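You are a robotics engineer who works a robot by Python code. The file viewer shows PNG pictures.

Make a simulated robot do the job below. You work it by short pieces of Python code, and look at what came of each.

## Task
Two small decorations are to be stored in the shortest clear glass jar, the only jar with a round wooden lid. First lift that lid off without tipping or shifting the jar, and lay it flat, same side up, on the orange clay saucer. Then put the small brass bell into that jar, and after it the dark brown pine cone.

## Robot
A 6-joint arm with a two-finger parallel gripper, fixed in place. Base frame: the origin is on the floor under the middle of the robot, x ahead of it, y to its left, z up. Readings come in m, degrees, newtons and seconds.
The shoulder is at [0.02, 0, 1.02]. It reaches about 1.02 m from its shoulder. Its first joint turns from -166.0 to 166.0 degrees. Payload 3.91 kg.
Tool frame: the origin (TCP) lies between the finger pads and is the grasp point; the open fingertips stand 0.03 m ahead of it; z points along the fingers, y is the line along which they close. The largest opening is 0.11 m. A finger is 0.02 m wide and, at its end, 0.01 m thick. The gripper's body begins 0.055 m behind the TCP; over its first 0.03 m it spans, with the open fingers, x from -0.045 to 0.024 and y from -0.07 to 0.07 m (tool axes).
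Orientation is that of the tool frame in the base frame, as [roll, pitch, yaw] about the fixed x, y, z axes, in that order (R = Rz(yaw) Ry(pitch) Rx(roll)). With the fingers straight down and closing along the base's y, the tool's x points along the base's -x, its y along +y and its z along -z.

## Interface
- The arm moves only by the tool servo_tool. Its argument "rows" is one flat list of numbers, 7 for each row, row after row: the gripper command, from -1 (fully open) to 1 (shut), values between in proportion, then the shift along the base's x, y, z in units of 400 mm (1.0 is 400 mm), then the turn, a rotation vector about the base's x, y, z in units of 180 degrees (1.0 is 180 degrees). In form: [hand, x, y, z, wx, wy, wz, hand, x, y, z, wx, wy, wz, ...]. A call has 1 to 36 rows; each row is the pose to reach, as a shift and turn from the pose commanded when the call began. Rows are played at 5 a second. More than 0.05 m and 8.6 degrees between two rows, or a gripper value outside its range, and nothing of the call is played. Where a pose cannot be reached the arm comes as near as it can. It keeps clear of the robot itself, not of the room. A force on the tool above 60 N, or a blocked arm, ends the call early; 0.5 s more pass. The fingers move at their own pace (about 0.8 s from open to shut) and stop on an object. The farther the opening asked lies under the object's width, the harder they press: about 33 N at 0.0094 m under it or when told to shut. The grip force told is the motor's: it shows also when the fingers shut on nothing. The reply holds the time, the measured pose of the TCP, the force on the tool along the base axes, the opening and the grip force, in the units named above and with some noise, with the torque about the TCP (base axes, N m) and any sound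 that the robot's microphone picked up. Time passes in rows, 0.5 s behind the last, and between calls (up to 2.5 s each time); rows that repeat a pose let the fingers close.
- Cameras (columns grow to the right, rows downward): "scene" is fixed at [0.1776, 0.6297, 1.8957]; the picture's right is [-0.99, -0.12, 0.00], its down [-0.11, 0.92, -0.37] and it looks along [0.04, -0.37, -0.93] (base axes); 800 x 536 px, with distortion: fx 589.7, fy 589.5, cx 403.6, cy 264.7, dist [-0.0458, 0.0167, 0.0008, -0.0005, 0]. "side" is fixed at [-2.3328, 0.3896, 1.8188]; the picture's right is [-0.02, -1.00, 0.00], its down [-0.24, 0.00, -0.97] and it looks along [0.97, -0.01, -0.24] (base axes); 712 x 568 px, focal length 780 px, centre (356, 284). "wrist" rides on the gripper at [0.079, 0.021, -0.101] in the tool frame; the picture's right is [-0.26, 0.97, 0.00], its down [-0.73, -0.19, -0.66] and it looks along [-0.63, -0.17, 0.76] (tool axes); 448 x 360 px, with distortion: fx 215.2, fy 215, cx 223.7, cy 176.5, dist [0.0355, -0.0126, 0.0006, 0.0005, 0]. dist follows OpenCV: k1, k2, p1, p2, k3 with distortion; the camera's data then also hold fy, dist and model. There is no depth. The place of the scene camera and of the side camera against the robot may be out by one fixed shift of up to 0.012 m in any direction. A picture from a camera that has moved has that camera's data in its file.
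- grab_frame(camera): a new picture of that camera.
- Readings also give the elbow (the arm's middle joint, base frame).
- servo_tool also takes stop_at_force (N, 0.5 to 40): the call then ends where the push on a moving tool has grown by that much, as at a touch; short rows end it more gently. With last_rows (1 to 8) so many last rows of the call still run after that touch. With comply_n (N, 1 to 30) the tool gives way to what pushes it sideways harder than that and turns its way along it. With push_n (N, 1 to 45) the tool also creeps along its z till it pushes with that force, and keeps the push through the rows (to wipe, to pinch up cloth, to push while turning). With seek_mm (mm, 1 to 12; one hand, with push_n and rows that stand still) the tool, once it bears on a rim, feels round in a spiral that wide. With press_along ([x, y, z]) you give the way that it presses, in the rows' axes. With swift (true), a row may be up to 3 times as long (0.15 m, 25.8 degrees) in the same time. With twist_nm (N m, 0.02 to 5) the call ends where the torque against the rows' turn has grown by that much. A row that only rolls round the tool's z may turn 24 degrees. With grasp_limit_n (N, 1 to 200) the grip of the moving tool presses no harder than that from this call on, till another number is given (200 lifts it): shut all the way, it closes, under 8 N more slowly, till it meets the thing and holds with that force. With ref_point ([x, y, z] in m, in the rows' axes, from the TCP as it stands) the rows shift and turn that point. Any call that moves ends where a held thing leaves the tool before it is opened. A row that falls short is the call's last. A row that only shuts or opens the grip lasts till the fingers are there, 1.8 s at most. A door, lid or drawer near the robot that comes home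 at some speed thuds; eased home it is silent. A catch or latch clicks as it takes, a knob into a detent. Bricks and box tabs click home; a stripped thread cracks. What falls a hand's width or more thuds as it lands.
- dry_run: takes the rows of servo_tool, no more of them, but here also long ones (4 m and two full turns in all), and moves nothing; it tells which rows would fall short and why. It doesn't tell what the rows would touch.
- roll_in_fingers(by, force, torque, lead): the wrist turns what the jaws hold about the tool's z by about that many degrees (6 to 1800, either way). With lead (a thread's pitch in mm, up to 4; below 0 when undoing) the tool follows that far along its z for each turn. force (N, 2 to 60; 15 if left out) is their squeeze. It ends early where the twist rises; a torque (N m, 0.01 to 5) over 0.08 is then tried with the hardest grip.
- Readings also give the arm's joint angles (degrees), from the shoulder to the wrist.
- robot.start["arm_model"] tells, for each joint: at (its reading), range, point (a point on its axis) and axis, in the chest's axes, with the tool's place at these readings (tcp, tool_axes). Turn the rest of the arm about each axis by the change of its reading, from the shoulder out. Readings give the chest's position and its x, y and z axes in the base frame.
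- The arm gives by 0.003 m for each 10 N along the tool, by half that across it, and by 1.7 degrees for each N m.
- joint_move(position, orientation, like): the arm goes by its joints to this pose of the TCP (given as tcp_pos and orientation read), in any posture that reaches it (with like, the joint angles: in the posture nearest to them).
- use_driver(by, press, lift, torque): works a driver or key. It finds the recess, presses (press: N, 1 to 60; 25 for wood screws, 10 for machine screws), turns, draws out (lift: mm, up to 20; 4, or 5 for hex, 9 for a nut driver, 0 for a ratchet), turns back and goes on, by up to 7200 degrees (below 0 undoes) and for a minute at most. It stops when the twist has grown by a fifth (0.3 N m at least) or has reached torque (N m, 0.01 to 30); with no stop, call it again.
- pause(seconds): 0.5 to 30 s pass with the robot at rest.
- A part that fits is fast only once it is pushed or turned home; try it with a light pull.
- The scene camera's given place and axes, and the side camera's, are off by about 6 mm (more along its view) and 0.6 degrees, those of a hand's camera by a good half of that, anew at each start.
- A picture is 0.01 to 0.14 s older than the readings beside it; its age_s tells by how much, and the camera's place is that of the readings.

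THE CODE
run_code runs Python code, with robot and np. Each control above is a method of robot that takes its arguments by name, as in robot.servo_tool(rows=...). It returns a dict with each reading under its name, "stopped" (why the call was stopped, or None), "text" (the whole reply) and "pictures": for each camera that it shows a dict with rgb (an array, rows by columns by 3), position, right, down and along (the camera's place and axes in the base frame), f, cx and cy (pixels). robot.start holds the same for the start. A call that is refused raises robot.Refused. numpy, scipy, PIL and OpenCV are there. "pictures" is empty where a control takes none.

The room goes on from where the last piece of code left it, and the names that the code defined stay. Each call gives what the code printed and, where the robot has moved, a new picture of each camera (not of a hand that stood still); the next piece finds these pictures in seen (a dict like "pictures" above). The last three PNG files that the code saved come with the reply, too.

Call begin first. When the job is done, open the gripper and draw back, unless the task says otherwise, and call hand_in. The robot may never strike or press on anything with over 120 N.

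Request:
begin()

```text
The code runs in /workdir/runs/start0.
time: 0.0
tcp_pos: [0.3204, 0.2712, 1.2477]
orientation: [179.9, 0.1, 180.0]
wrist_force: [0.4, 0.6, -0.2]
torque: [-0.01, -0.02, 0.02]
finger_gap: 0.11
gripper_force: 0.1
joint angles: [-42.2, 4.6, 0.0, 79.3, 0.0, 96.1, 42.2]
elbow: [0.0234, 0.0023, 1.4431]
chest position: [-0.0005, 0.0, 1.0204]
chest axes: [[1.0, 0.0004, 0.0], [-0.0004, 1.0, 0.0], [0.0, 0.0, 1.0]]
at 0 s; pictures: scene, wrist, side
```

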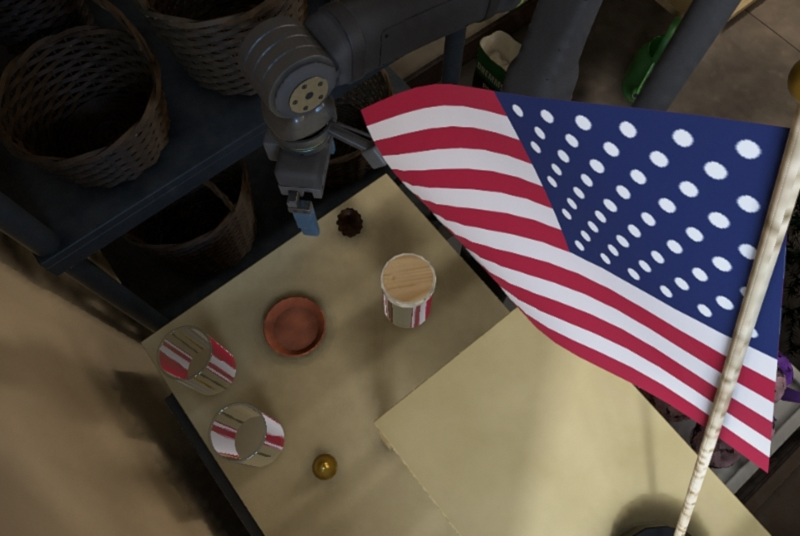

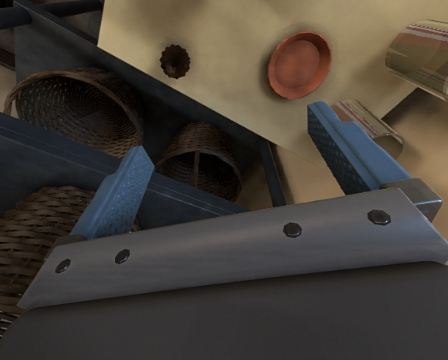

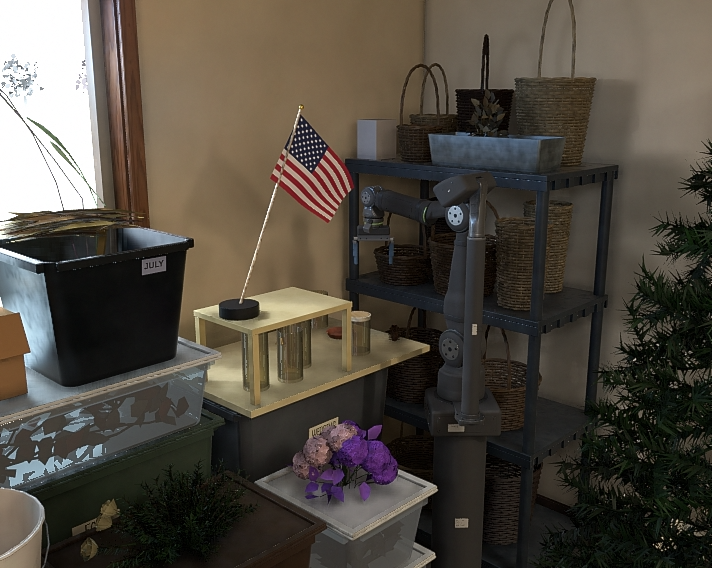

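```python
import cv2, json
from PIL import Image
s=robot.start
print(s.keys())
for k,v in s.items():
    if k not in('pictures','text'): print(k,v)
for k,p in s['pictures'].items():
    print(k,{a:b for a,b in p.items() if a!='rgb'})
def crop(p,x0,y0,x1,y1,sc,name,g=1.0):
    im=p['rgb'][y0:y1,x0:x1]
    if g!=1: im=(255*(im/255.)**g).astype(np.uint8)
    im=cv2.resize(im,None,fx=sc,fy=sc,interpolation=cv2.INTER_CUBIC)
    Image.fromarray(im).save(name)
P0=s['pictures']
crop(P0['scene'],130,160,530,536,3,'a.png',0.8)
crop(P0['side'],180,230,450,430,4,'b.png',0.8)
crop(P0['wrist'],0,0,448,360,2.5,'c.png',0.8)
```

```text
dict_keys(['stopped', 'text', 'time', 'tcp_pos', 'orientation', 'wrist_force', 'torque', 'finger_gap', 'gripper_force', 'joint angles', 'elbow', 'chest position', 'chest axes', 'pictures', 'arm_model'])
stopped None
time 0.0
tcp_pos [0.3204, 0.2712, 1.2477]
orientation [179.9, 0.1, 180.0]
wrist_force [0.4, 0.6, -0.2]
torque [-0.01, -0.02, 0.02]
finger_gap 0.11
gripper_force 0.1
joint angles [-42.2, 4.6, 0.0, 79.3, 0.0, 96.1, 42.2]
elbow [0.0234, 0.0023, 1.4431]
chest position [-0.0005, 0.0, 1.0204]
chest axes [[1.0, 0.0004, 0.0], [-0.0004, 1.0, 0.0], [0.0, 0.0, 1.0]]
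arm_model {'at': [-42.19, 4.57, 0.0, 79.26, -0.05, 96.06, 42.18], 'range': [[-164.0, 164.0], [-84.0, 118.0], [0.0, 0.0], [2.0, 152.0], [-164.0, 164.0], [-115.0, 115.0], [-172.0, 172.0]], 'point': [[0.02, 0.0, -0.17], [0.02, 0.0, 0.0], [0.0274, 0.0067, 0.1256], [0.0227, 0.0024, 0.4211], [0.1193, 0.09, 0.405], [0.3197, 0.2716, 0.4342], [0.3198, 0.2717, 0.3642]], 'axis': [[0.0, 0.0, -1.0], [-0.6716, 0.7409, 0.0], [0.0, 0.0, 0.0], [-0.6716, 0.7409, 0.0], [0.7366, 0.6677, 0.1074], [-0.6715, 0.741, -0.0008], [0.002, 0.0007, -1.0]], 'slides': [False, False, False, False, False, False, False], 'tcp': [0.3201, 0.2718, 0.2292], 'tool_axes': [[-1.0, -0.0002, -0.002], [-0.0002, 1.0, 0.0007], [0.002, 0.0007, -1.0]]}
scene {'position': array([0.1776, 0.6297, 1.8957]), 'right': array([-0.9926, -0.1212,  0.    ]), 'down': array([-0.1127,  0.9226, -0.369 ]), 'along': array([ 0.0447, -0.3662, -0.9294]), 'f': 589.7, 'cx': 403.6, 'cy': 264.7, 'fy': 589.5, 'dist': array([-0.0458,  0.0167,  0.0008, -0.0005,  0.    ]), 'model': 'radial', 'age_s': 0.096}
wrist {'position': array([0.2407, 0.2928, 1.3501]), 'right': array([2.575e-01, 9.662e-01, 8.000e-04]), 'down': array([ 0.7286, -0.1947,  0.6567]), 'along': array([ 0.6347, -0.1685, -0.7542]), 'f': 215.2, 'cx': 223.7, 'cy': 176.5, 'fy': 215.0, 'dist': array([ 0.0355, -0.0126,  0.0006,  0.0005,  0.    ]), 'model': 'radial', 'age_s': 0.045}
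side {'position': array([-2.3328,  0.3896,  1.8188]), 'right': array([-0.0153, -0.9999,  0.    ]), 'down': array([-0.2409,  0.0037, -0.9705]), 'along': array([ 0.9704, -0.0149, -0.2409]), 'f': 780.3, 'cx': 356.0, 'cy': 284.0, 'age_s': 0.11}
at 0 s; pictures: a.png, b.png, c.png
```

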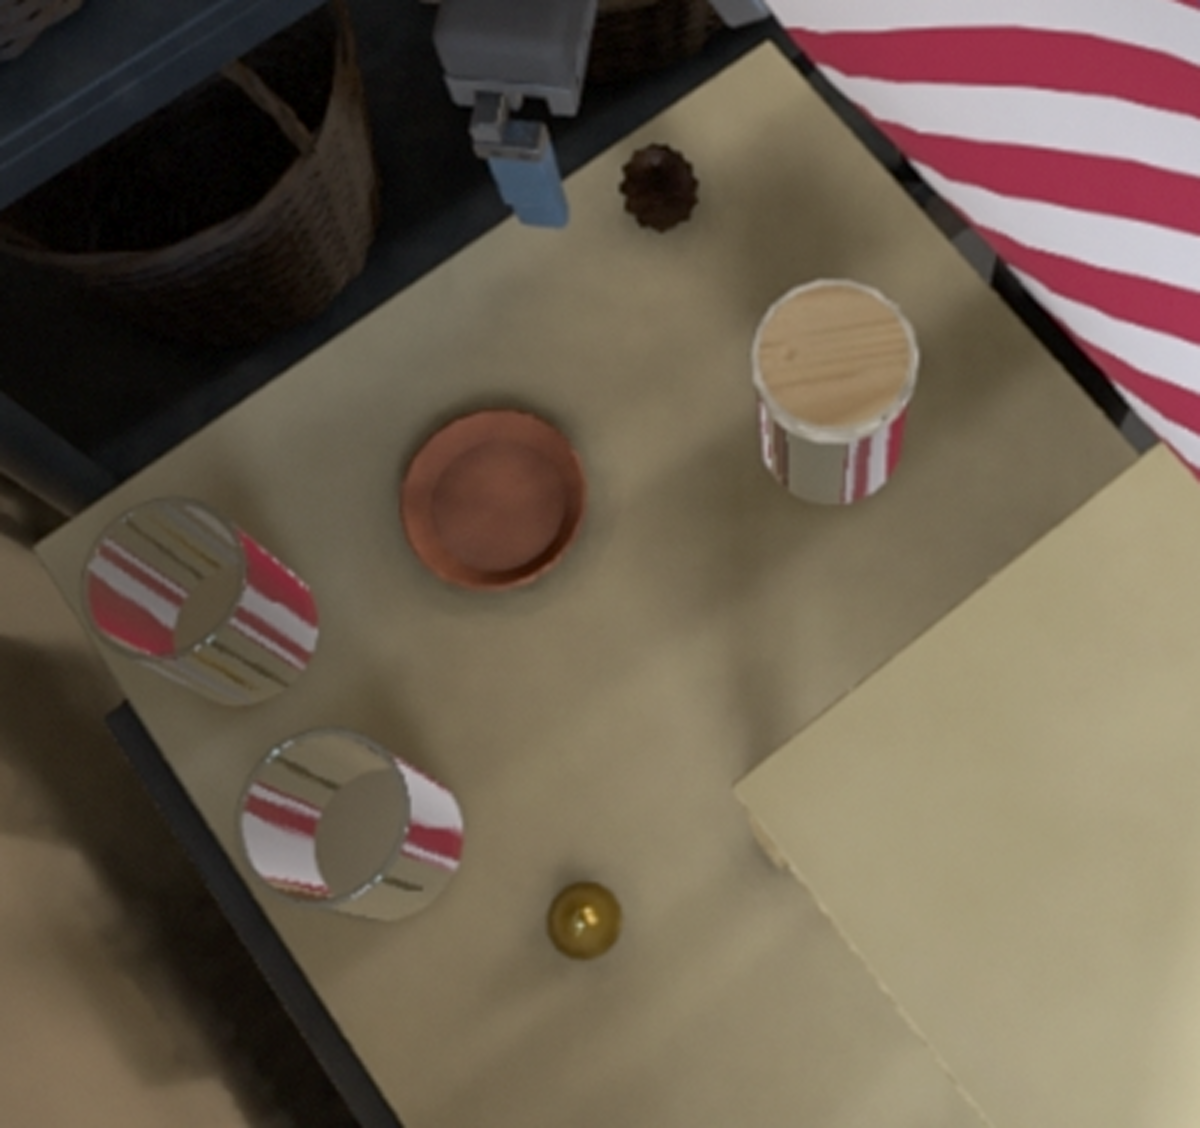

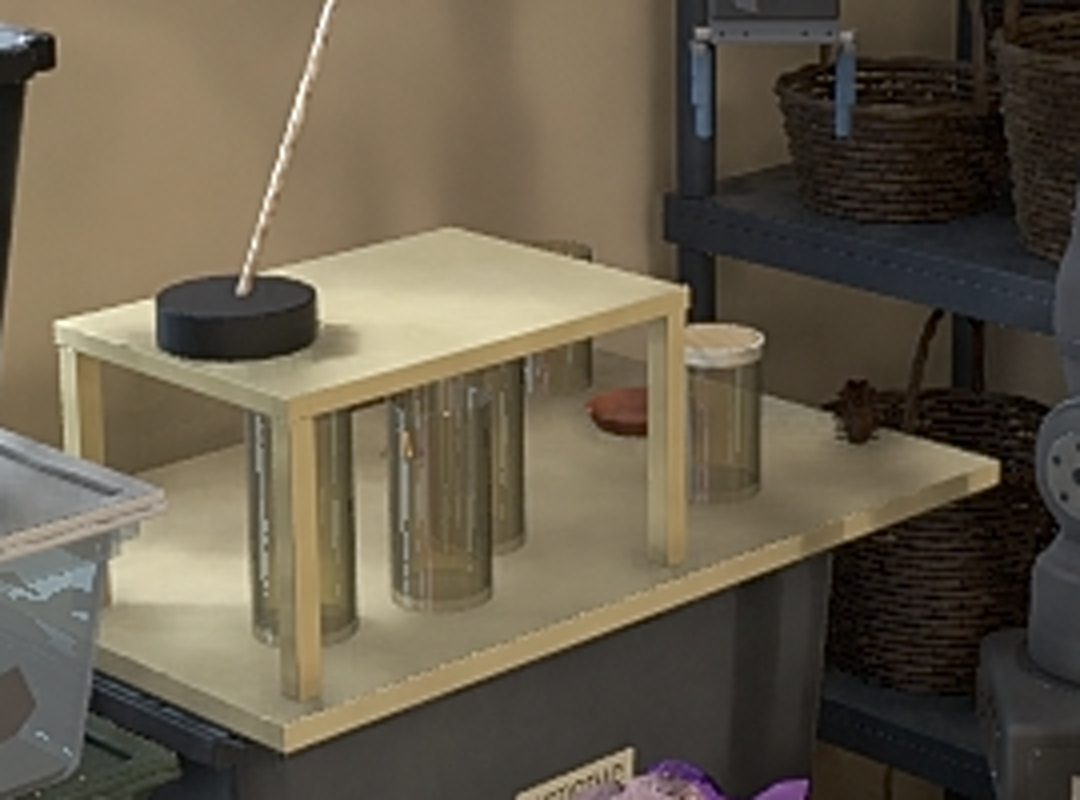

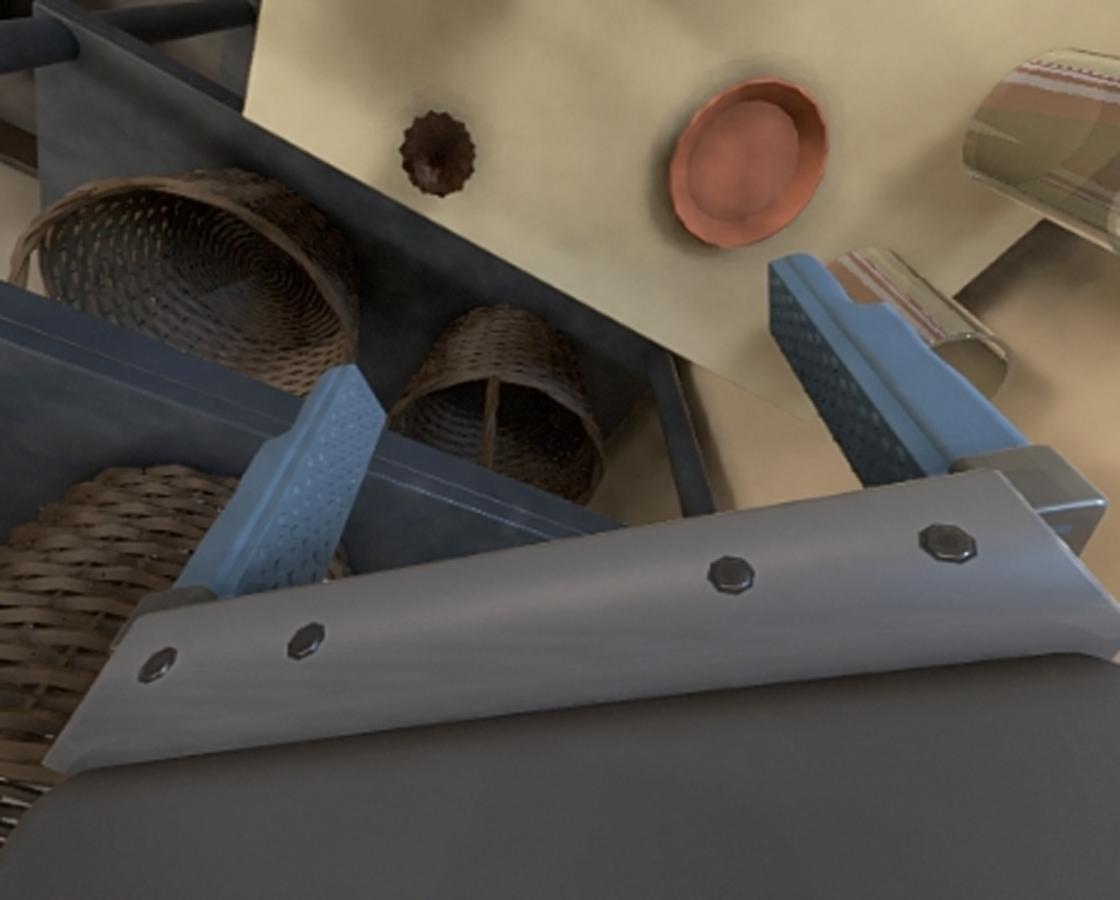

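```python
from scipy.spatial.transform import Rotation as Rot
from scipy.optimize import least_squares
np.set_printoptions(precision=4,suppress=True)
def Kd(p):
    K=np.array([[p['f'],0,p['cx']],[0,p.get('fy',p['f']),p['cy']],[0,0,1.]])
    return K,np.array(p.get('dist',np.zeros(5)),float)
def Rc(p): return np.array([p['right'],p['down'],p['along']])
def ray(p,u,v):
    K,d=Kd(p)
    x=cv2.undistortPoints(np.array([[[u,v]]],float),K,d)[0,0]
    r=Rc(p).T@np.array([x[0],x[1],1.]); return np.array(p['position']),r/np.linalg.norm(r)
def proj(p,X):
    X=np.atleast_2d(X).astype(float);K,d=Kd(p)
    Xc=(X-p['position'])@Rc(p).T
    return cv2.projectPoints(Xc,np.zeros(3),np.zeros(3),K,d)[0][:,0]
def onz(p,u,v,z):
    o,r=ray(p,u,v); return o+r*(z-o[2])/r[2]
def tri(*obs):
    A=np.zeros((3,3));b=np.zeros(3);L=[]
    for p,u,v in obs:
        o,r=ray(p,u,v);M=np.eye(3)-np.outer(r,r);A+=M;b+=M@o;L.append((M,o))
    X=np.linalg.solve(A,b)
    return X,[round(float(np.linalg.norm(M@(X-o))),4) for M,o in L]
S,W,D=P0['scene'],P0['wrist'],P0['side']
sc=lambda x,y:(S,130+(x+.5)/3-.5,160+(y+.5)/3-.5)
sd=lambda x,y:(D,180+(x+.5)/4-.5,230+(y+.5)/4-.5)
wr=lambda x,y:(W,(x+.5)/2.5-.5,(y+.5)/2.5-.5)
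print('table corner',tri(sc(770,40),sd(998,461),wr(244,116)))
print('cone',tri(sc(659,187),sd(856,410),wr(438,153)))
print('saucer',tri(sc(493,498),wr(749,163)))
print('lid',tri(sc(835,353),sd(717,337)))
print('riser c1',tri(sc(735,790),sd(448,228)))
print('riser c2',tri(sc(1163,443),sd(688,286)))
print('bell',tri(sc(584,918),sd(409,445)))
print('flag tip',tri((S,362,110),(D,353,186)))
print('flag low',tri((S,768,471),(D,272,178)), tri((S,768,471),(D,328,222)))
print('flag top',tri((S,800,80),(D,301,107)))
print('finger',proj(S,[[.3204,.2712+.06,1.2177],[.3204,.2712-.06,1.2177]]),proj(D,[[.3204,.2712+.06,1.2177],[.3204,.2712-.06,1.2177]]))
```

```text
table corner (array([0.2667, 0.0876, 0.9565]), [0.0096, 0.0068, 0.0093])
cone (array([0.3124, 0.2073, 0.9878]), [0.0102, 0.0083, 0.0121])
saucer (array([0.3801, 0.3896, 0.9492]), [0.0105, 0.0105])
lid (array([0.2072, 0.3356, 1.0861]), [0.0056, 0.0056])
riser c1 (array([0.2209, 0.5596, 1.1777]), [0.0079, 0.0079])
riser c2 (array([0.0593, 0.3747, 1.1662]), [0.0083, 0.0083])
bell (array([0.3013, 0.6056, 0.959 ]), [0.0058, 0.0058])
flag tip (array([0.2435, 0.3577, 1.5141]), [0.0028, 0.0028])
flag low (array([-0.0149,  0.5984,  1.5674]), [0.0039, 0.0039]) (array([-0.0897,  0.5084,  1.4411]), [0.0722, 0.0722])
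flag top (array([0.0858, 0.5173, 1.771 ]), [0.0017, 0.0017])
finger [[320.2096 232.0939]
 [335.7892 151.532 ]] [[361.1058 267.9357]
 [395.4971 267.819 ]]
at 0 s; pictures: none, as the robot has not moved
```

```python
crop(D,250,90,530,450,3.2,'a.png',0.6)
crop(S,200,0,800,400,2,'b.png',0.55)
for uv in [(517,305),(530,322),(550,340),(500,287)]:
    print(uv,tri((S,*uv),(D,328,222)))
for uv in [(385,165),(430,210),(480,265),(517,305),(550,340),(630,380),(700,425)]:
    o,r=ray(S,*uv); print(uv,proj(D,[o+r*t for t in (0.35,0.4,0.45,0.5,0.55)]).round(0).tolist())
```

```text
(517, 305) (array([0.0998, 0.4518, 1.4125]), [0.012, 0.012])
(530, 322) (array([0.088 , 0.4584, 1.4127]), [0.0191, 0.0191])
(550, 340) (array([0.0707, 0.4652, 1.4141]), [0.0263, 0.0263])
(500, 287) (array([0.1152, 0.445 , 1.4123]), [0.0045, 0.0045])
(385, 165) [[325.0, 161.0], [333.0, 174.0], [341.0, 187.0], [349.0, 200.0], [357.0, 213.0]]
(430, 210) [[319.0, 166.0], [326.0, 180.0], [333.0, 194.0], [340.0, 207.0], [347.0, 221.0]]
(480, 265) [[310.0, 170.0], [316.0, 185.0], [322.0, 200.0], [328.0, 214.0], [334.0, 229.0]]
(517, 305) [[303.0, 173.0], [308.0, 188.0], [313.0, 203.0], [319.0, 218.0], [324.0, 233.0]]
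(550, 340) [[297.0, 174.0], [301.0, 190.0], [306.0, 205.0], [310.0, 221.0], [314.0, 236.0]]
(630, 380) [[290.0, 173.0], [293.0, 189.0], [297.0, 205.0], [300.0, 220.0], [303.0, 236.0]]
(700, 425) [[282.0, 171.0], [284.0, 187.0], [286.0, 202.0], [289.0, 218.0], [291.0, 235.0]]
at 0 s; pictures: a.png, b.png
```

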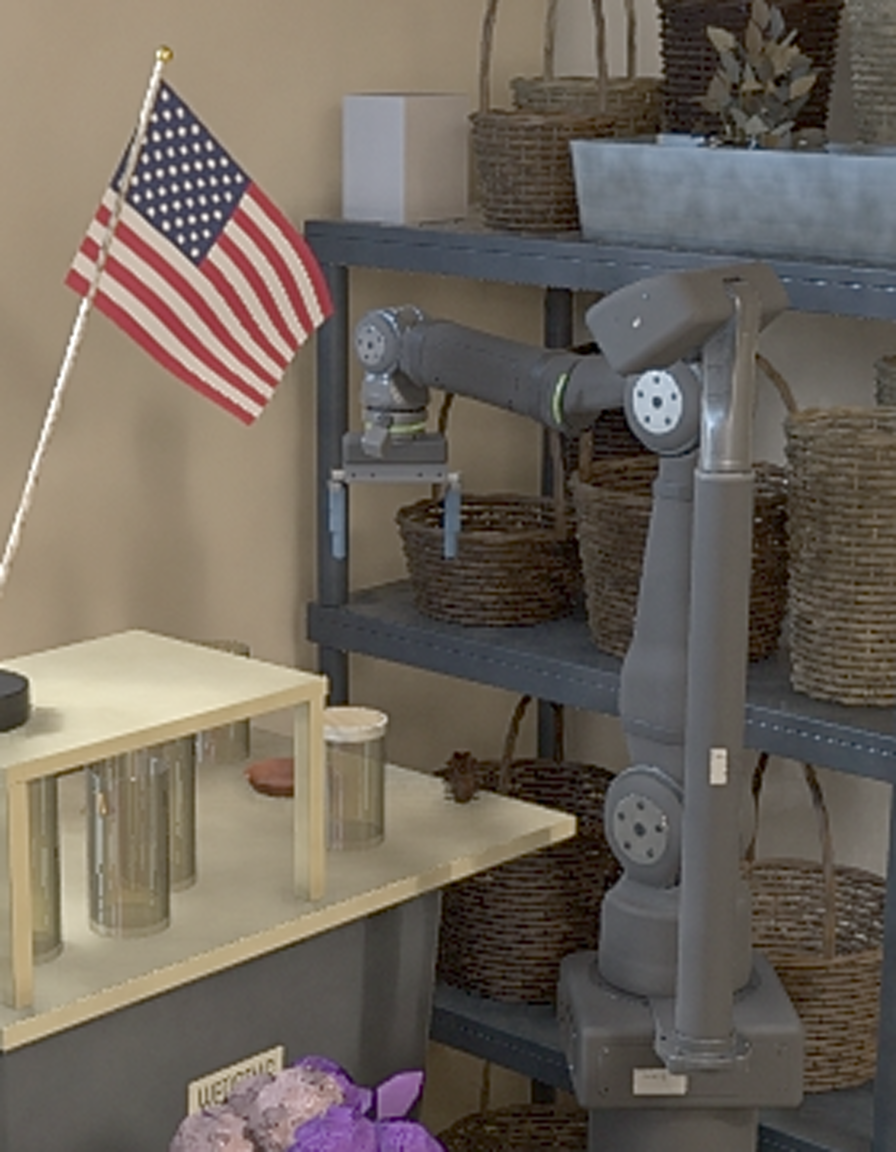

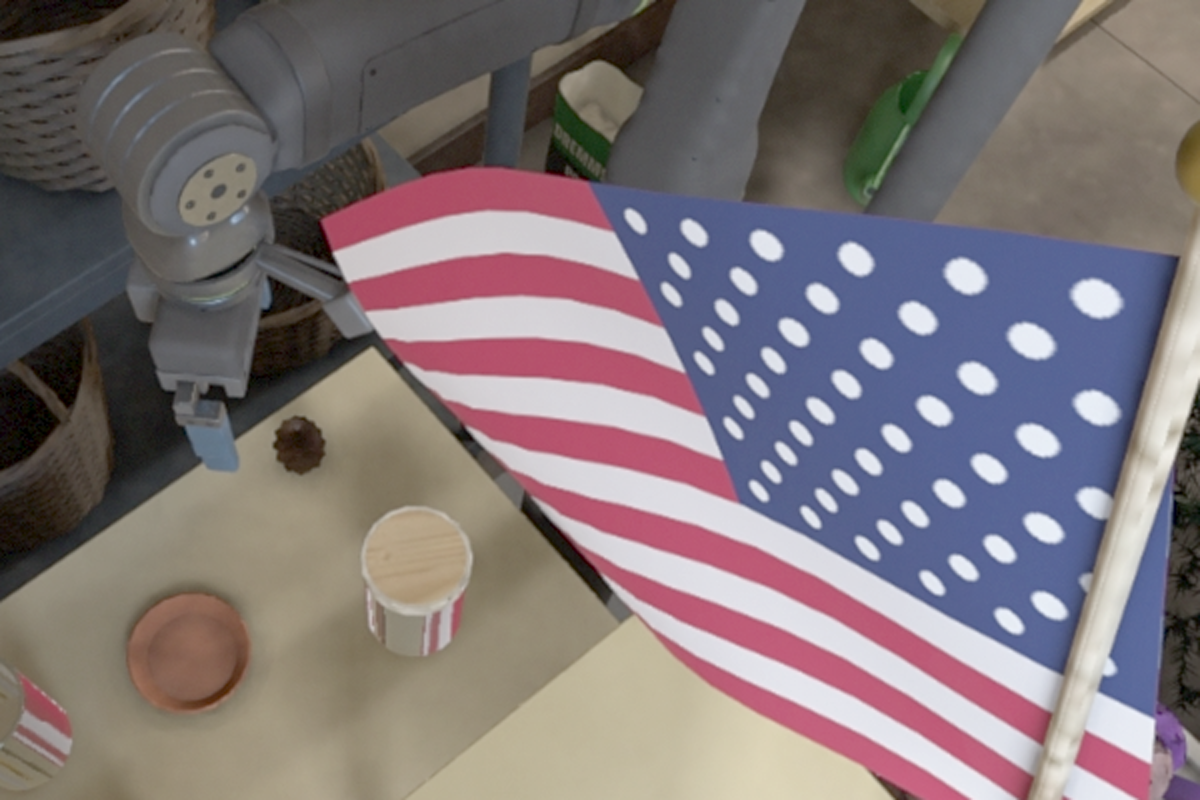

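```python
crop(S,0,100,300,400,3.5,'a.png',0.5)
print('shelf corner',tri((S,38,259),(D,346.5,278.5)))
print('shelf corner low',tri((S,55,275),(D,346.5,289)))
for z in (1.1,1.15):
    print(z,[onz(S,*uv,z).round(3) for uv in [(40,262),(150,195),(265,128)]],[onz(W,*uv,z).round(3) for uv in [(0,113),(120,157),(250,211)]])
AM=s['arm_model']
def fk(q,pts=False):
    T=np.eye(4);out=[];Ts=[]
    for i in range(7):
        a=np.array(AM['axis'][i]);p=np.array(AM['point'][i])+[0,0,1.02]
        out.append((T@np.r_[p,1])[:3])
        if np.linalg.norm(a)>0:
            R=Rot.from_rotvec(a/np.linalg.norm(a)*np.radians(q[i]-AM['at'][i])).as_matrix()
            M=np.eye(4);M[:3,:3]=R;M[:3,3]=p-R@p;T=T@M
    tcp=(T@np.r_[np.array(AM['tcp'])+[0,0,1.02],1])[:3]
    R=T[:3,:3]@np.array(AM['tool_axes']).T
    return (tcp,R,np.array(out)) if pts else (tcp,R)
def ik(p,R,q0):
    idx=[0,1,3,4,5,6]
    def f(x):
        q=np.zeros(7);q[idx]=x;t,Rr=fk(q)
        return np.r_[(t-p)*10,Rot.from_matrix(Rr@R.T).as_rotvec()]
    r=least_squares(f,np.array(q0,float)[idx]);q=np.zeros(7);q[idx]=r.x;return q,r.cost
def Rdown(yaw): return Rot.from_euler('xyz',[180,0,yaw],degrees=True).as_matrix()
for nm,p in dict(lid=(0.207,0.335,1.10),lidup=(0.207,0.335,1.16),bell=(0.30,0.605,0.98),bellup=(0.30,0.605,1.13),cone=(0.31,0.2,0.98),sau=(0.38,0.39,0.98)).items():
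    q,c=ik(np.array(p),Rdown(180),s['joint angles']);print(nm,q.round(1),round(c,6));print(fk(q,True)[2][[3,4,5,6]])
```

```text
shelf corner (array([0.7688, 0.3731, 1.0753]), [0.0083, 0.0083])
shelf corner low (array([0.766 , 0.3772, 1.03  ]), [0.004, 0.004])
1.1 [array([0.749, 0.377, 1.1  ]), array([0.617, 0.249, 1.1  ]), array([0.466, 0.108, 1.1  ])] [array([0.284, 0.003, 1.1  ]), array([0.378, 0.104, 1.1  ]), array([0.542, 0.261, 1.1  ])]
1.15 [array([0.713, 0.393, 1.15 ]), array([0.589, 0.273, 1.15 ]), array([0.448, 0.141, 1.15 ])] [array([0.275, 0.061, 1.15 ]), array([0.35 , 0.142, 1.15 ]), array([0.482, 0.268, 1.15 ])]
lid [-60.8   4.9   0.  100.6  -0.   74.5  60.8] 0.0
[[0.0231 0.0055 1.4411]
 [0.0793 0.1061 1.3779]
 [0.207  0.335  1.305 ]
 [0.207  0.335  1.235 ]]
lidup [-60.8   2.7   0.   93.9  -0.   83.4  60.8] 0.0
[[ 0.0151 -0.0089  1.441 ]
 [ 0.0753  0.0991  1.3964]
 [ 0.207   0.335   1.365 ]
 [ 0.207   0.335   1.295 ]]
bell [-65.2  47.7   0.   58.4  -0.   73.9  65.2] 0.0
[[0.1421 0.2638 1.3247]
 [0.1902 0.3678 1.2604]
 [0.3    0.605  1.185 ]
 [0.3    0.605  1.115 ]]
bellup [-65.2  43.2   0.   44.2  -0.   92.6  65.2] 0.0
[[0.1316 0.2412 1.3467]
 [0.1859 0.3584 1.3226]
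 [0.3    0.605  1.335 ]
 [0.3    0.605  1.265 ]]
cone [-34.6   9.8   0.  115.2   0.   55.   34.6] 0.0
[[0.0545 0.0238 1.439 ]
 [0.1266 0.0735 1.3411]
 [0.31   0.1999 1.185 ]
 [0.31   0.2    1.115 ]]
sau [-47.3  30.8   0.   86.6  -0.   62.6  47.3] 0.0
[[0.1487 0.1393 1.396 ]
 [0.2163 0.2126 1.3104]
 [0.38   0.3899 1.185 ]
 [0.38   0.39   1.115 ]]
at 0 s; pictures: a.png
```

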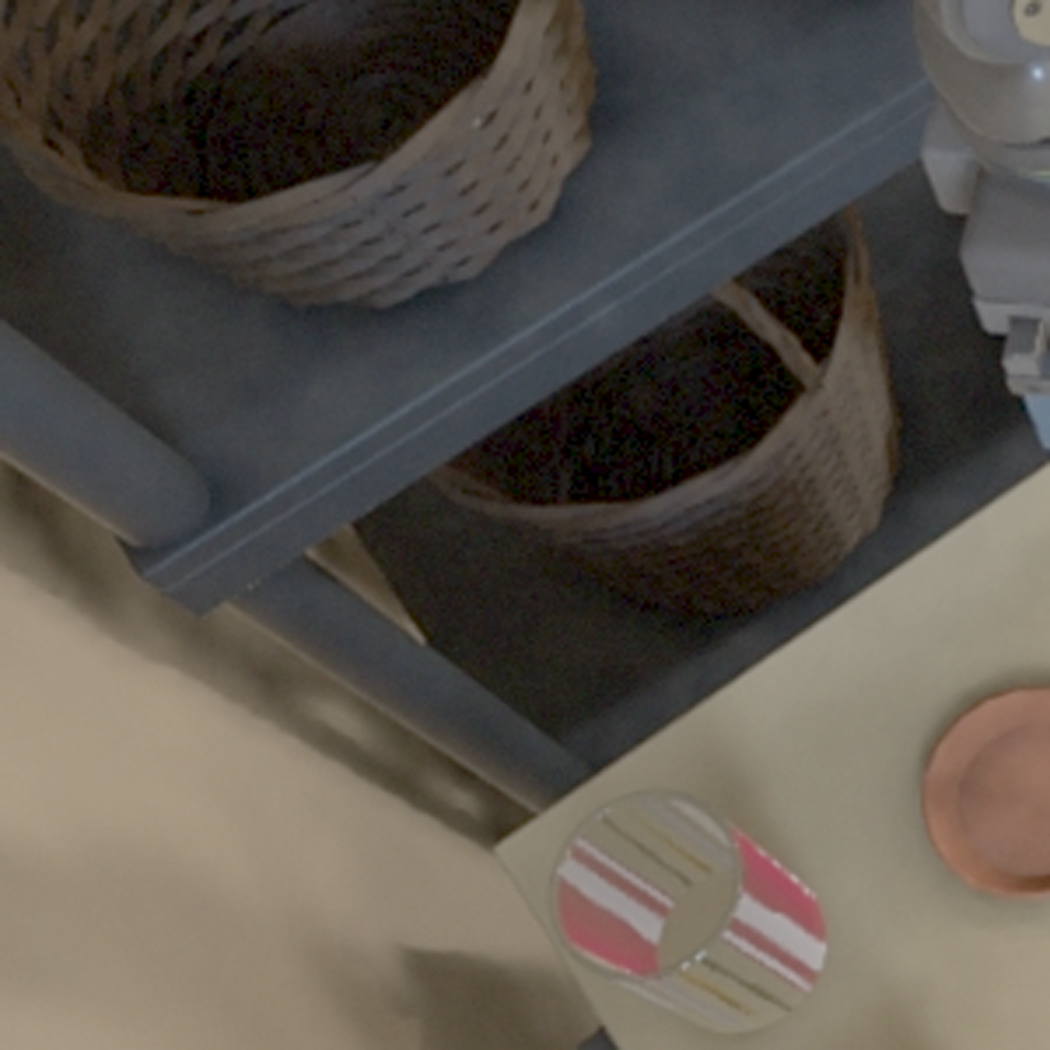

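```python
class St: pass
st=St(); st.p=np.array(s['tcp_pos']); st.R=Rdown(180); st.g=-1.0; st.q=s['joint angles']; st.last=s
views=[]
def g_of(gap): return float(np.clip(1-2*gap/0.11,-1,1))
def show(r):
    print({k:r[k] for k in ('stopped','time','tcp_pos','orientation','wrist_force','torque','finger_gap','gripper_force','joint angles') if k in r})
    t=[l for l in r['text'].split('\n') if not any(l.startswith(k) for k in ('time','tcp_pos','orientation','wrist_force','torque','finger_gap','gripper_force','joint angles','elbow','chest'))]
    if t: print('   ',t)
def mkrows(p,R,g,step,astep,hold):
    dp=np.array(p)-st.p; rv=Rot.from_matrix(R@st.R.T).as_rotvec()
    n=int(max(1,np.ceil(np.linalg.norm(dp)/step*1.25),np.ceil(np.degrees(np.linalg.norm(rv))/astep*1.25)))
    n=min(n,36-hold)
    rows=[]
    # trapezoid profile
    w=np.array([min(1,(i+.5)/(0.2*n),(n-i-.5)/(0.2*n)) for i in range(n)]); ts=np.cumsum(w)/w.sum()
    for t in list(ts)+[1.]*hold:
        rows+= [g,*(dp*t/0.4),*(rv*t/np.pi)]
    return [float(x) for x in rows]
def move(p=None,R=None,g=None,step=0.02,astep=6,hold=1,quiet=False,**kw):
    p=st.p.copy() if p is None else np.array(p,float); R=st.R if R is None else R
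    if np.isscalar(R): R=Rdown(R)
    g=st.g if g is None else g
    r=robot.servo_tool(rows=mkrows(p,R,g,step,astep,hold),**kw)
    st.g=g; st.q=r['joint angles']; st.last=r
    if r['stopped']:
        st.p=np.array(r['tcp_pos']); st.R=Rot.from_euler('xyz',r['orientation'],degrees=True).as_matrix()
    else: st.p=p; st.R=R
    if not quiet or r['stopped']: show(r)
    return r
def snap(cam='wrist'):
    r=robot.grab_frame(camera=cam); p=r['pictures'][cam]
    p=dict(p); p['tcp']=np.array(st.last['tcp_pos']); p['ori']=st.last['orientation']
    if cam=='wrist': views.append(p)
    return p
def full(p,name,sc=2.5,g=0.8): crop(p,0,0,p['rgb'].shape[1],p['rgb'].shape[0],sc,name,g)
r=move((0.24,0.21,1.24),240)
v=snap(); full(v,'a.png'); print({a:b for a,b in v.items() if a!='rgb'})
```

```text
{'stopped': None, 'time': 1.9, 'tcp_pos': [0.2793, 0.2405, 1.2463], 'orientation': [180.0, 0.5, -150.5], 'wrist_force': [-0.2, 0.6, -0.4], 'torque': [-0.03, -0.01, -0.05], 'finger_gap': 0.11, 'gripper_force': 0.1, 'joint angles': [-42.8, -2.4, 0.0, 86.4, 0.0, 95.6, 13.3]}
    ["out of reach, approached as far as the arm can: row 7 (row 7: the arm would meet the robot's body; short by 0.006 m and 3.0 degrees)", "joints allow a turn about the tool's z of: [150.0, -180.0]"]
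{'position': array([0.2032, 0.2195, 1.3459]), 'right': array([-0.2514,  0.9679,  0.0048]), 'down': array([0.7274, 0.1856, 0.6606]), 'along': array([ 0.6386,  0.1696, -0.7507]), 'f': 215.2, 'cx': 223.7, 'cy': 176.5, 'fy': 215.0, 'dist': array([ 0.0355, -0.0126,  0.0006,  0.0005,  0.    ]), 'model': 'radial', 'age_s': 0.038, 'tcp': array([0.2793, 0.2405, 1.2463]), 'ori': [180.0, 0.5, -150.5]}
at 2 s; pictures: scene, wrist, side, a.png
```

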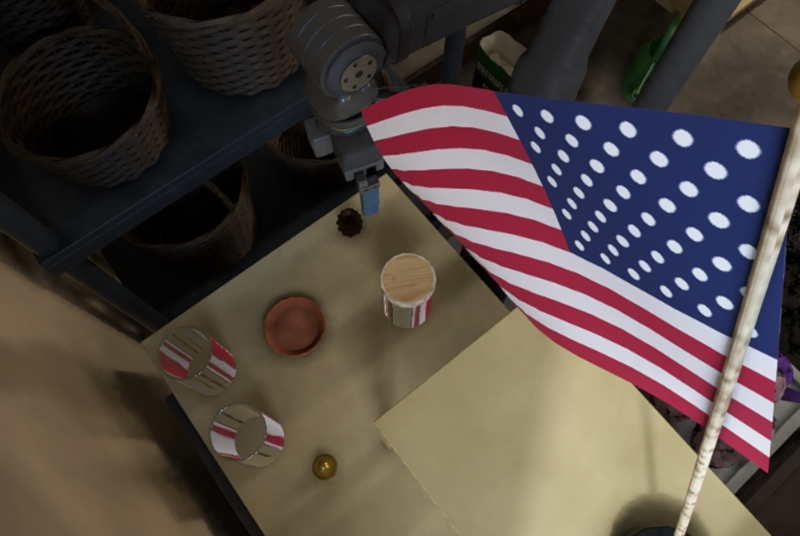

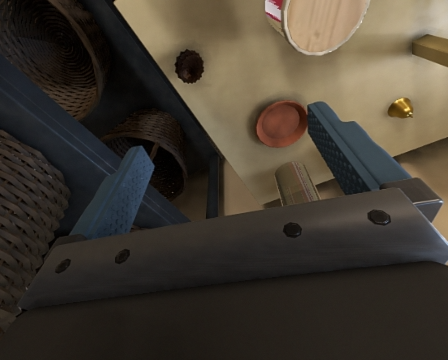

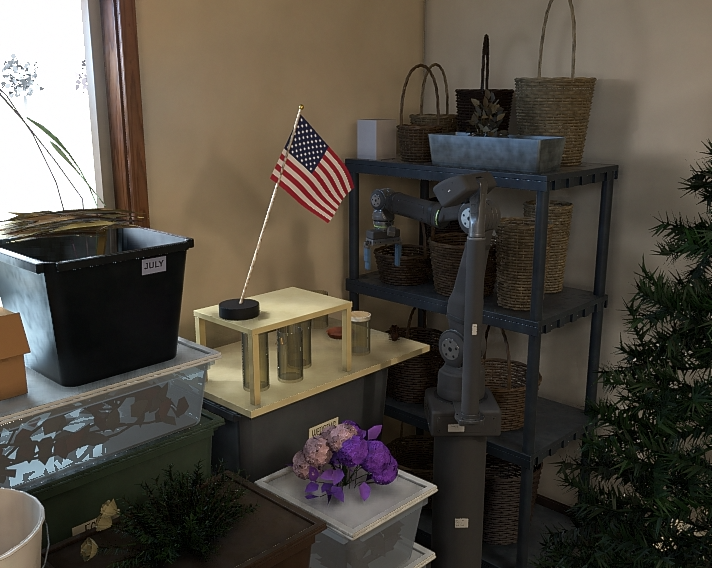

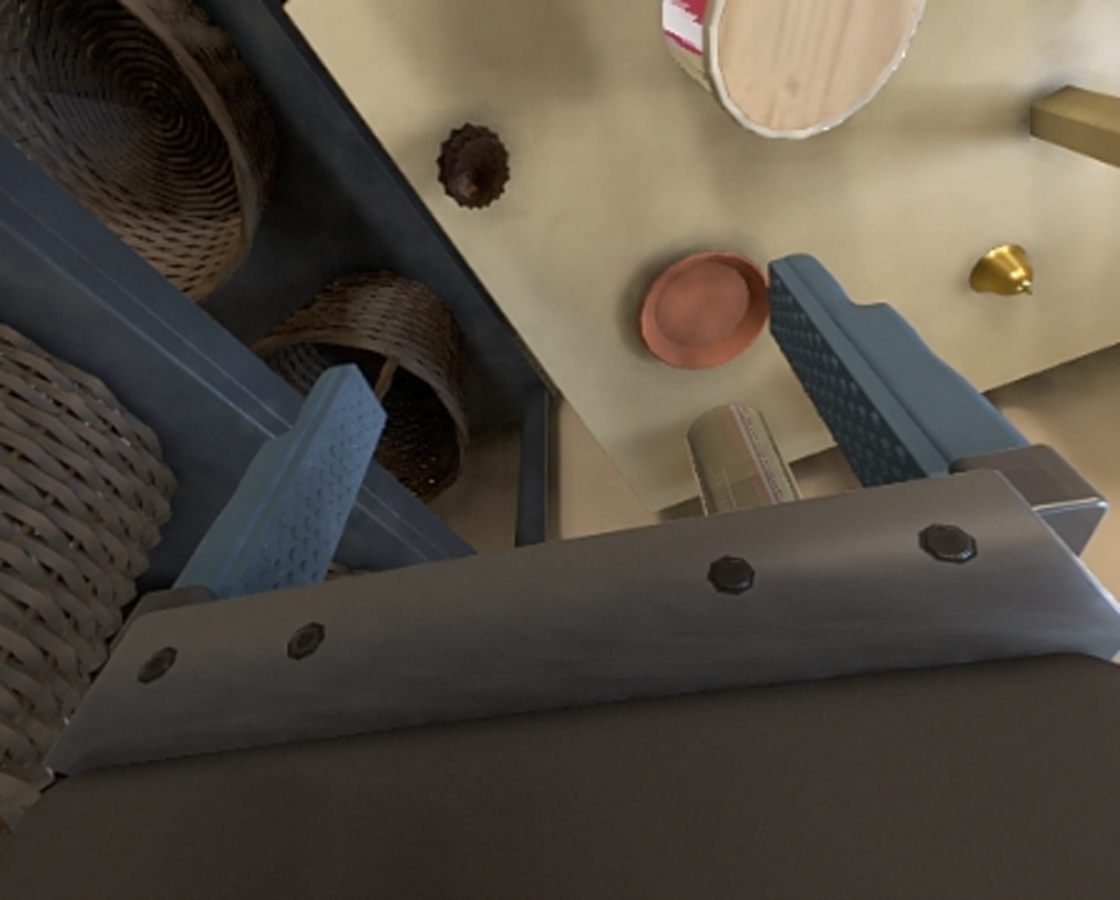

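```python
def sync(r=None):
    r=r or st.last
    st.p=np.array(r['tcp_pos']); st.R=Rot.from_euler('xyz',r['orientation'],degrees=True).as_matrix()
sync()
def move(p=None,R=None,g=None,step=0.02,astep=6,hold=1,quiet=False,check=True,**kw):
    p=st.p.copy() if p is None else np.array(p,float); R=st.R if R is None else R
    if np.isscalar(R): R=Rdown(R)
    g=st.g if g is None else g
    rows=mkrows(p,R,g,step,astep,hold)
    r=robot.servo_tool(rows=rows,**kw)
    st.g=g; st.q=r['joint angles']; st.last=r
    bad=r['stopped'] or 'out of reach' in r['text']
    if bad: sync(r)
    else: st.p=p; st.R=R
    if not quiet or bad: show(r)
    return r
def dry(p,R):
    if np.isscalar(R): R=Rdown(R)
    r=robot.dry_run(rows=mkrows(np.array(p),R,st.g,0.02,6,0)); print(r['text'])
dry((0.26,0.30,1.18),225)
r=move((0.26,0.30,1.18),225)
v=snap(); full(v,'a.png')
dry((0.22,0.335,1.17),240)
```

```text
every row is in reach
{'stopped': None, 'time': 3.4, 'tcp_pos': [0.2601, 0.3, 1.1787], 'orientation': [-179.8, -0.7, -134.9], 'wrist_force': [0.1, 0.4, -0.3], 'torque': [-0.04, 0.01, 0.01], 'finger_gap': 0.11, 'gripper_force': 0.1, 'joint angles': [-51.5, 2.8, 0.0, 91.1, -0.2, 86.7, 6.3]}
    ["joints allow a turn about the tool's z of: [160.0, -170.0]"]
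every row is in reach
at 3 s; pictures: scene, wrist, side, a.png
```

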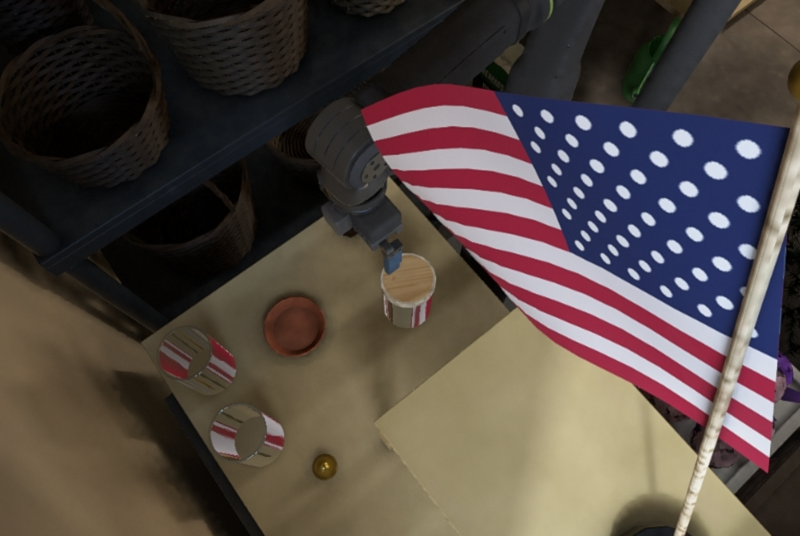

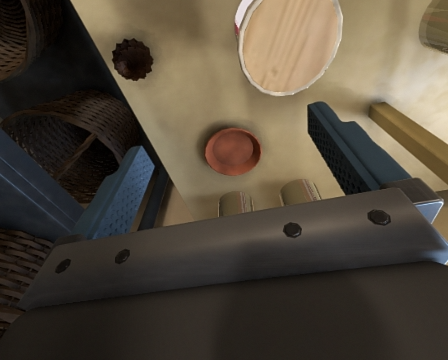

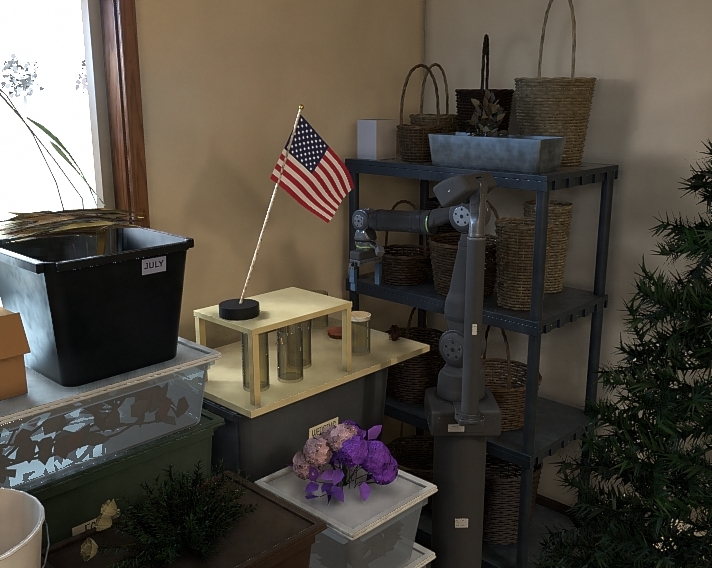

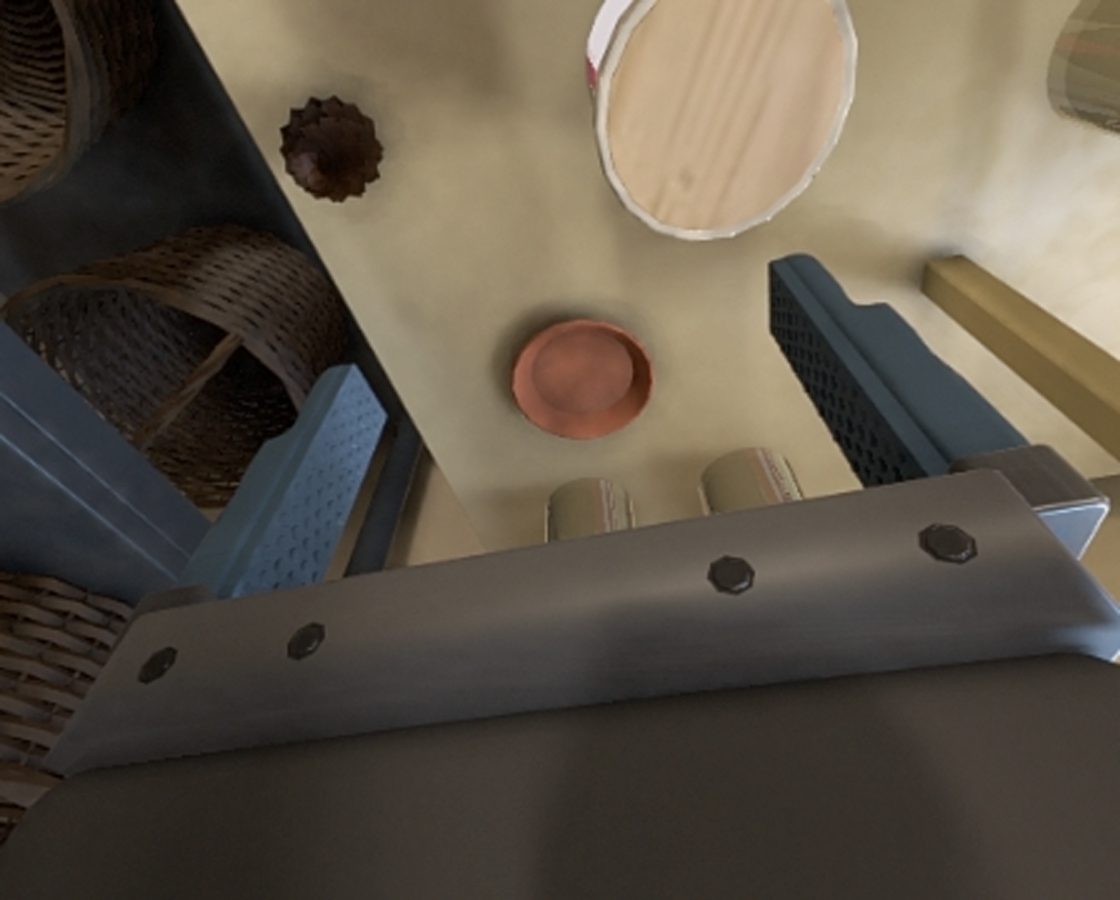

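```python
def meas(n=3):
    ps=[];Rs=[]
    for i in range(n):
        r=robot.pause(seconds=0.5); ps.append(r['tcp_pos']); Rs.append(r['orientation'])
    st.last=r
    return np.mean(ps,0),Rot.from_euler('xyz',Rs,degrees=True).mean().as_matrix()
def resync(n=2):
    st.p,st.R=meas(n)
resync(); print(st.p,Rot.from_matrix(st.R).as_euler('xyz',degrees=True))
for i,(p,y) in enumerate([((0.207,0.335,1.16),240),((0.207,0.335,1.16),300),((0.20,0.335,1.16),170)]):
    r=move(p,y,hold=2); v=snap(); full(v,'abc'[i]+'.png')
```

```text
[0.2617 0.3011 1.18  ] [-179.9   -0.5 -134.9]
{'stopped': None, 'time': 5.9, 'tcp_pos': [0.2068, 0.3355, 1.1597], 'orientation': [180.0, 0.1, -119.7], 'wrist_force': [0.3, -0.7, 0.0], 'torque': [-0.04, 0.05, 0.0], 'finger_gap': 0.11, 'gripper_force': 0.1, 'joint angles': [-61.0, 2.6, 0.0, 94.1, 0.0, 83.2, 0.7]}
    ['mean force: [-0.47, 0.33, -0.22]', "joints allow a turn about the tool's z of: [170.0, -170.0]"]
{'stopped': None, 'time': 9.0, 'tcp_pos': [0.2069, 0.3353, 1.1599], 'orientation': [179.7, 0.2, -60.2], 'wrist_force': [-0.4, -0.5, 0.2], 'torque': [0.03, 0.02, 0.03], 'finger_gap': 0.11, 'gripper_force': 0.0, 'joint angles': [-60.8, 2.7, 0.0, 94.0, 0.2, 83.3, -59.0]}
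    ['mean force: [0.09, 0.02, -0.17]', "joints allow a turn about the tool's z of: [230.0, -110.0]"]
{'stopped': None, 'time': 15.1, 'tcp_pos': [0.1993, 0.3352, 1.1601], 'orientation': [179.7, 0.1, 170.0], 'wrist_force': [-0.1, -0.1, -0.4], 'torque': [-0.02, 0.02, 0.0], 'finger_gap': 0.11, 'gripper_force': 0.1, 'joint angles': [-61.8, 2.1, 0.0, 94.6, 0.0, 83.0, 71.8]}
    ['mean force: [0.18, -0.42, -0.2]', "joints allow a turn about the tool's z of: [100.0, -240.0]"]
at 15 s; pictures: scene, wrist, side, a.png, b.png, c.png
```

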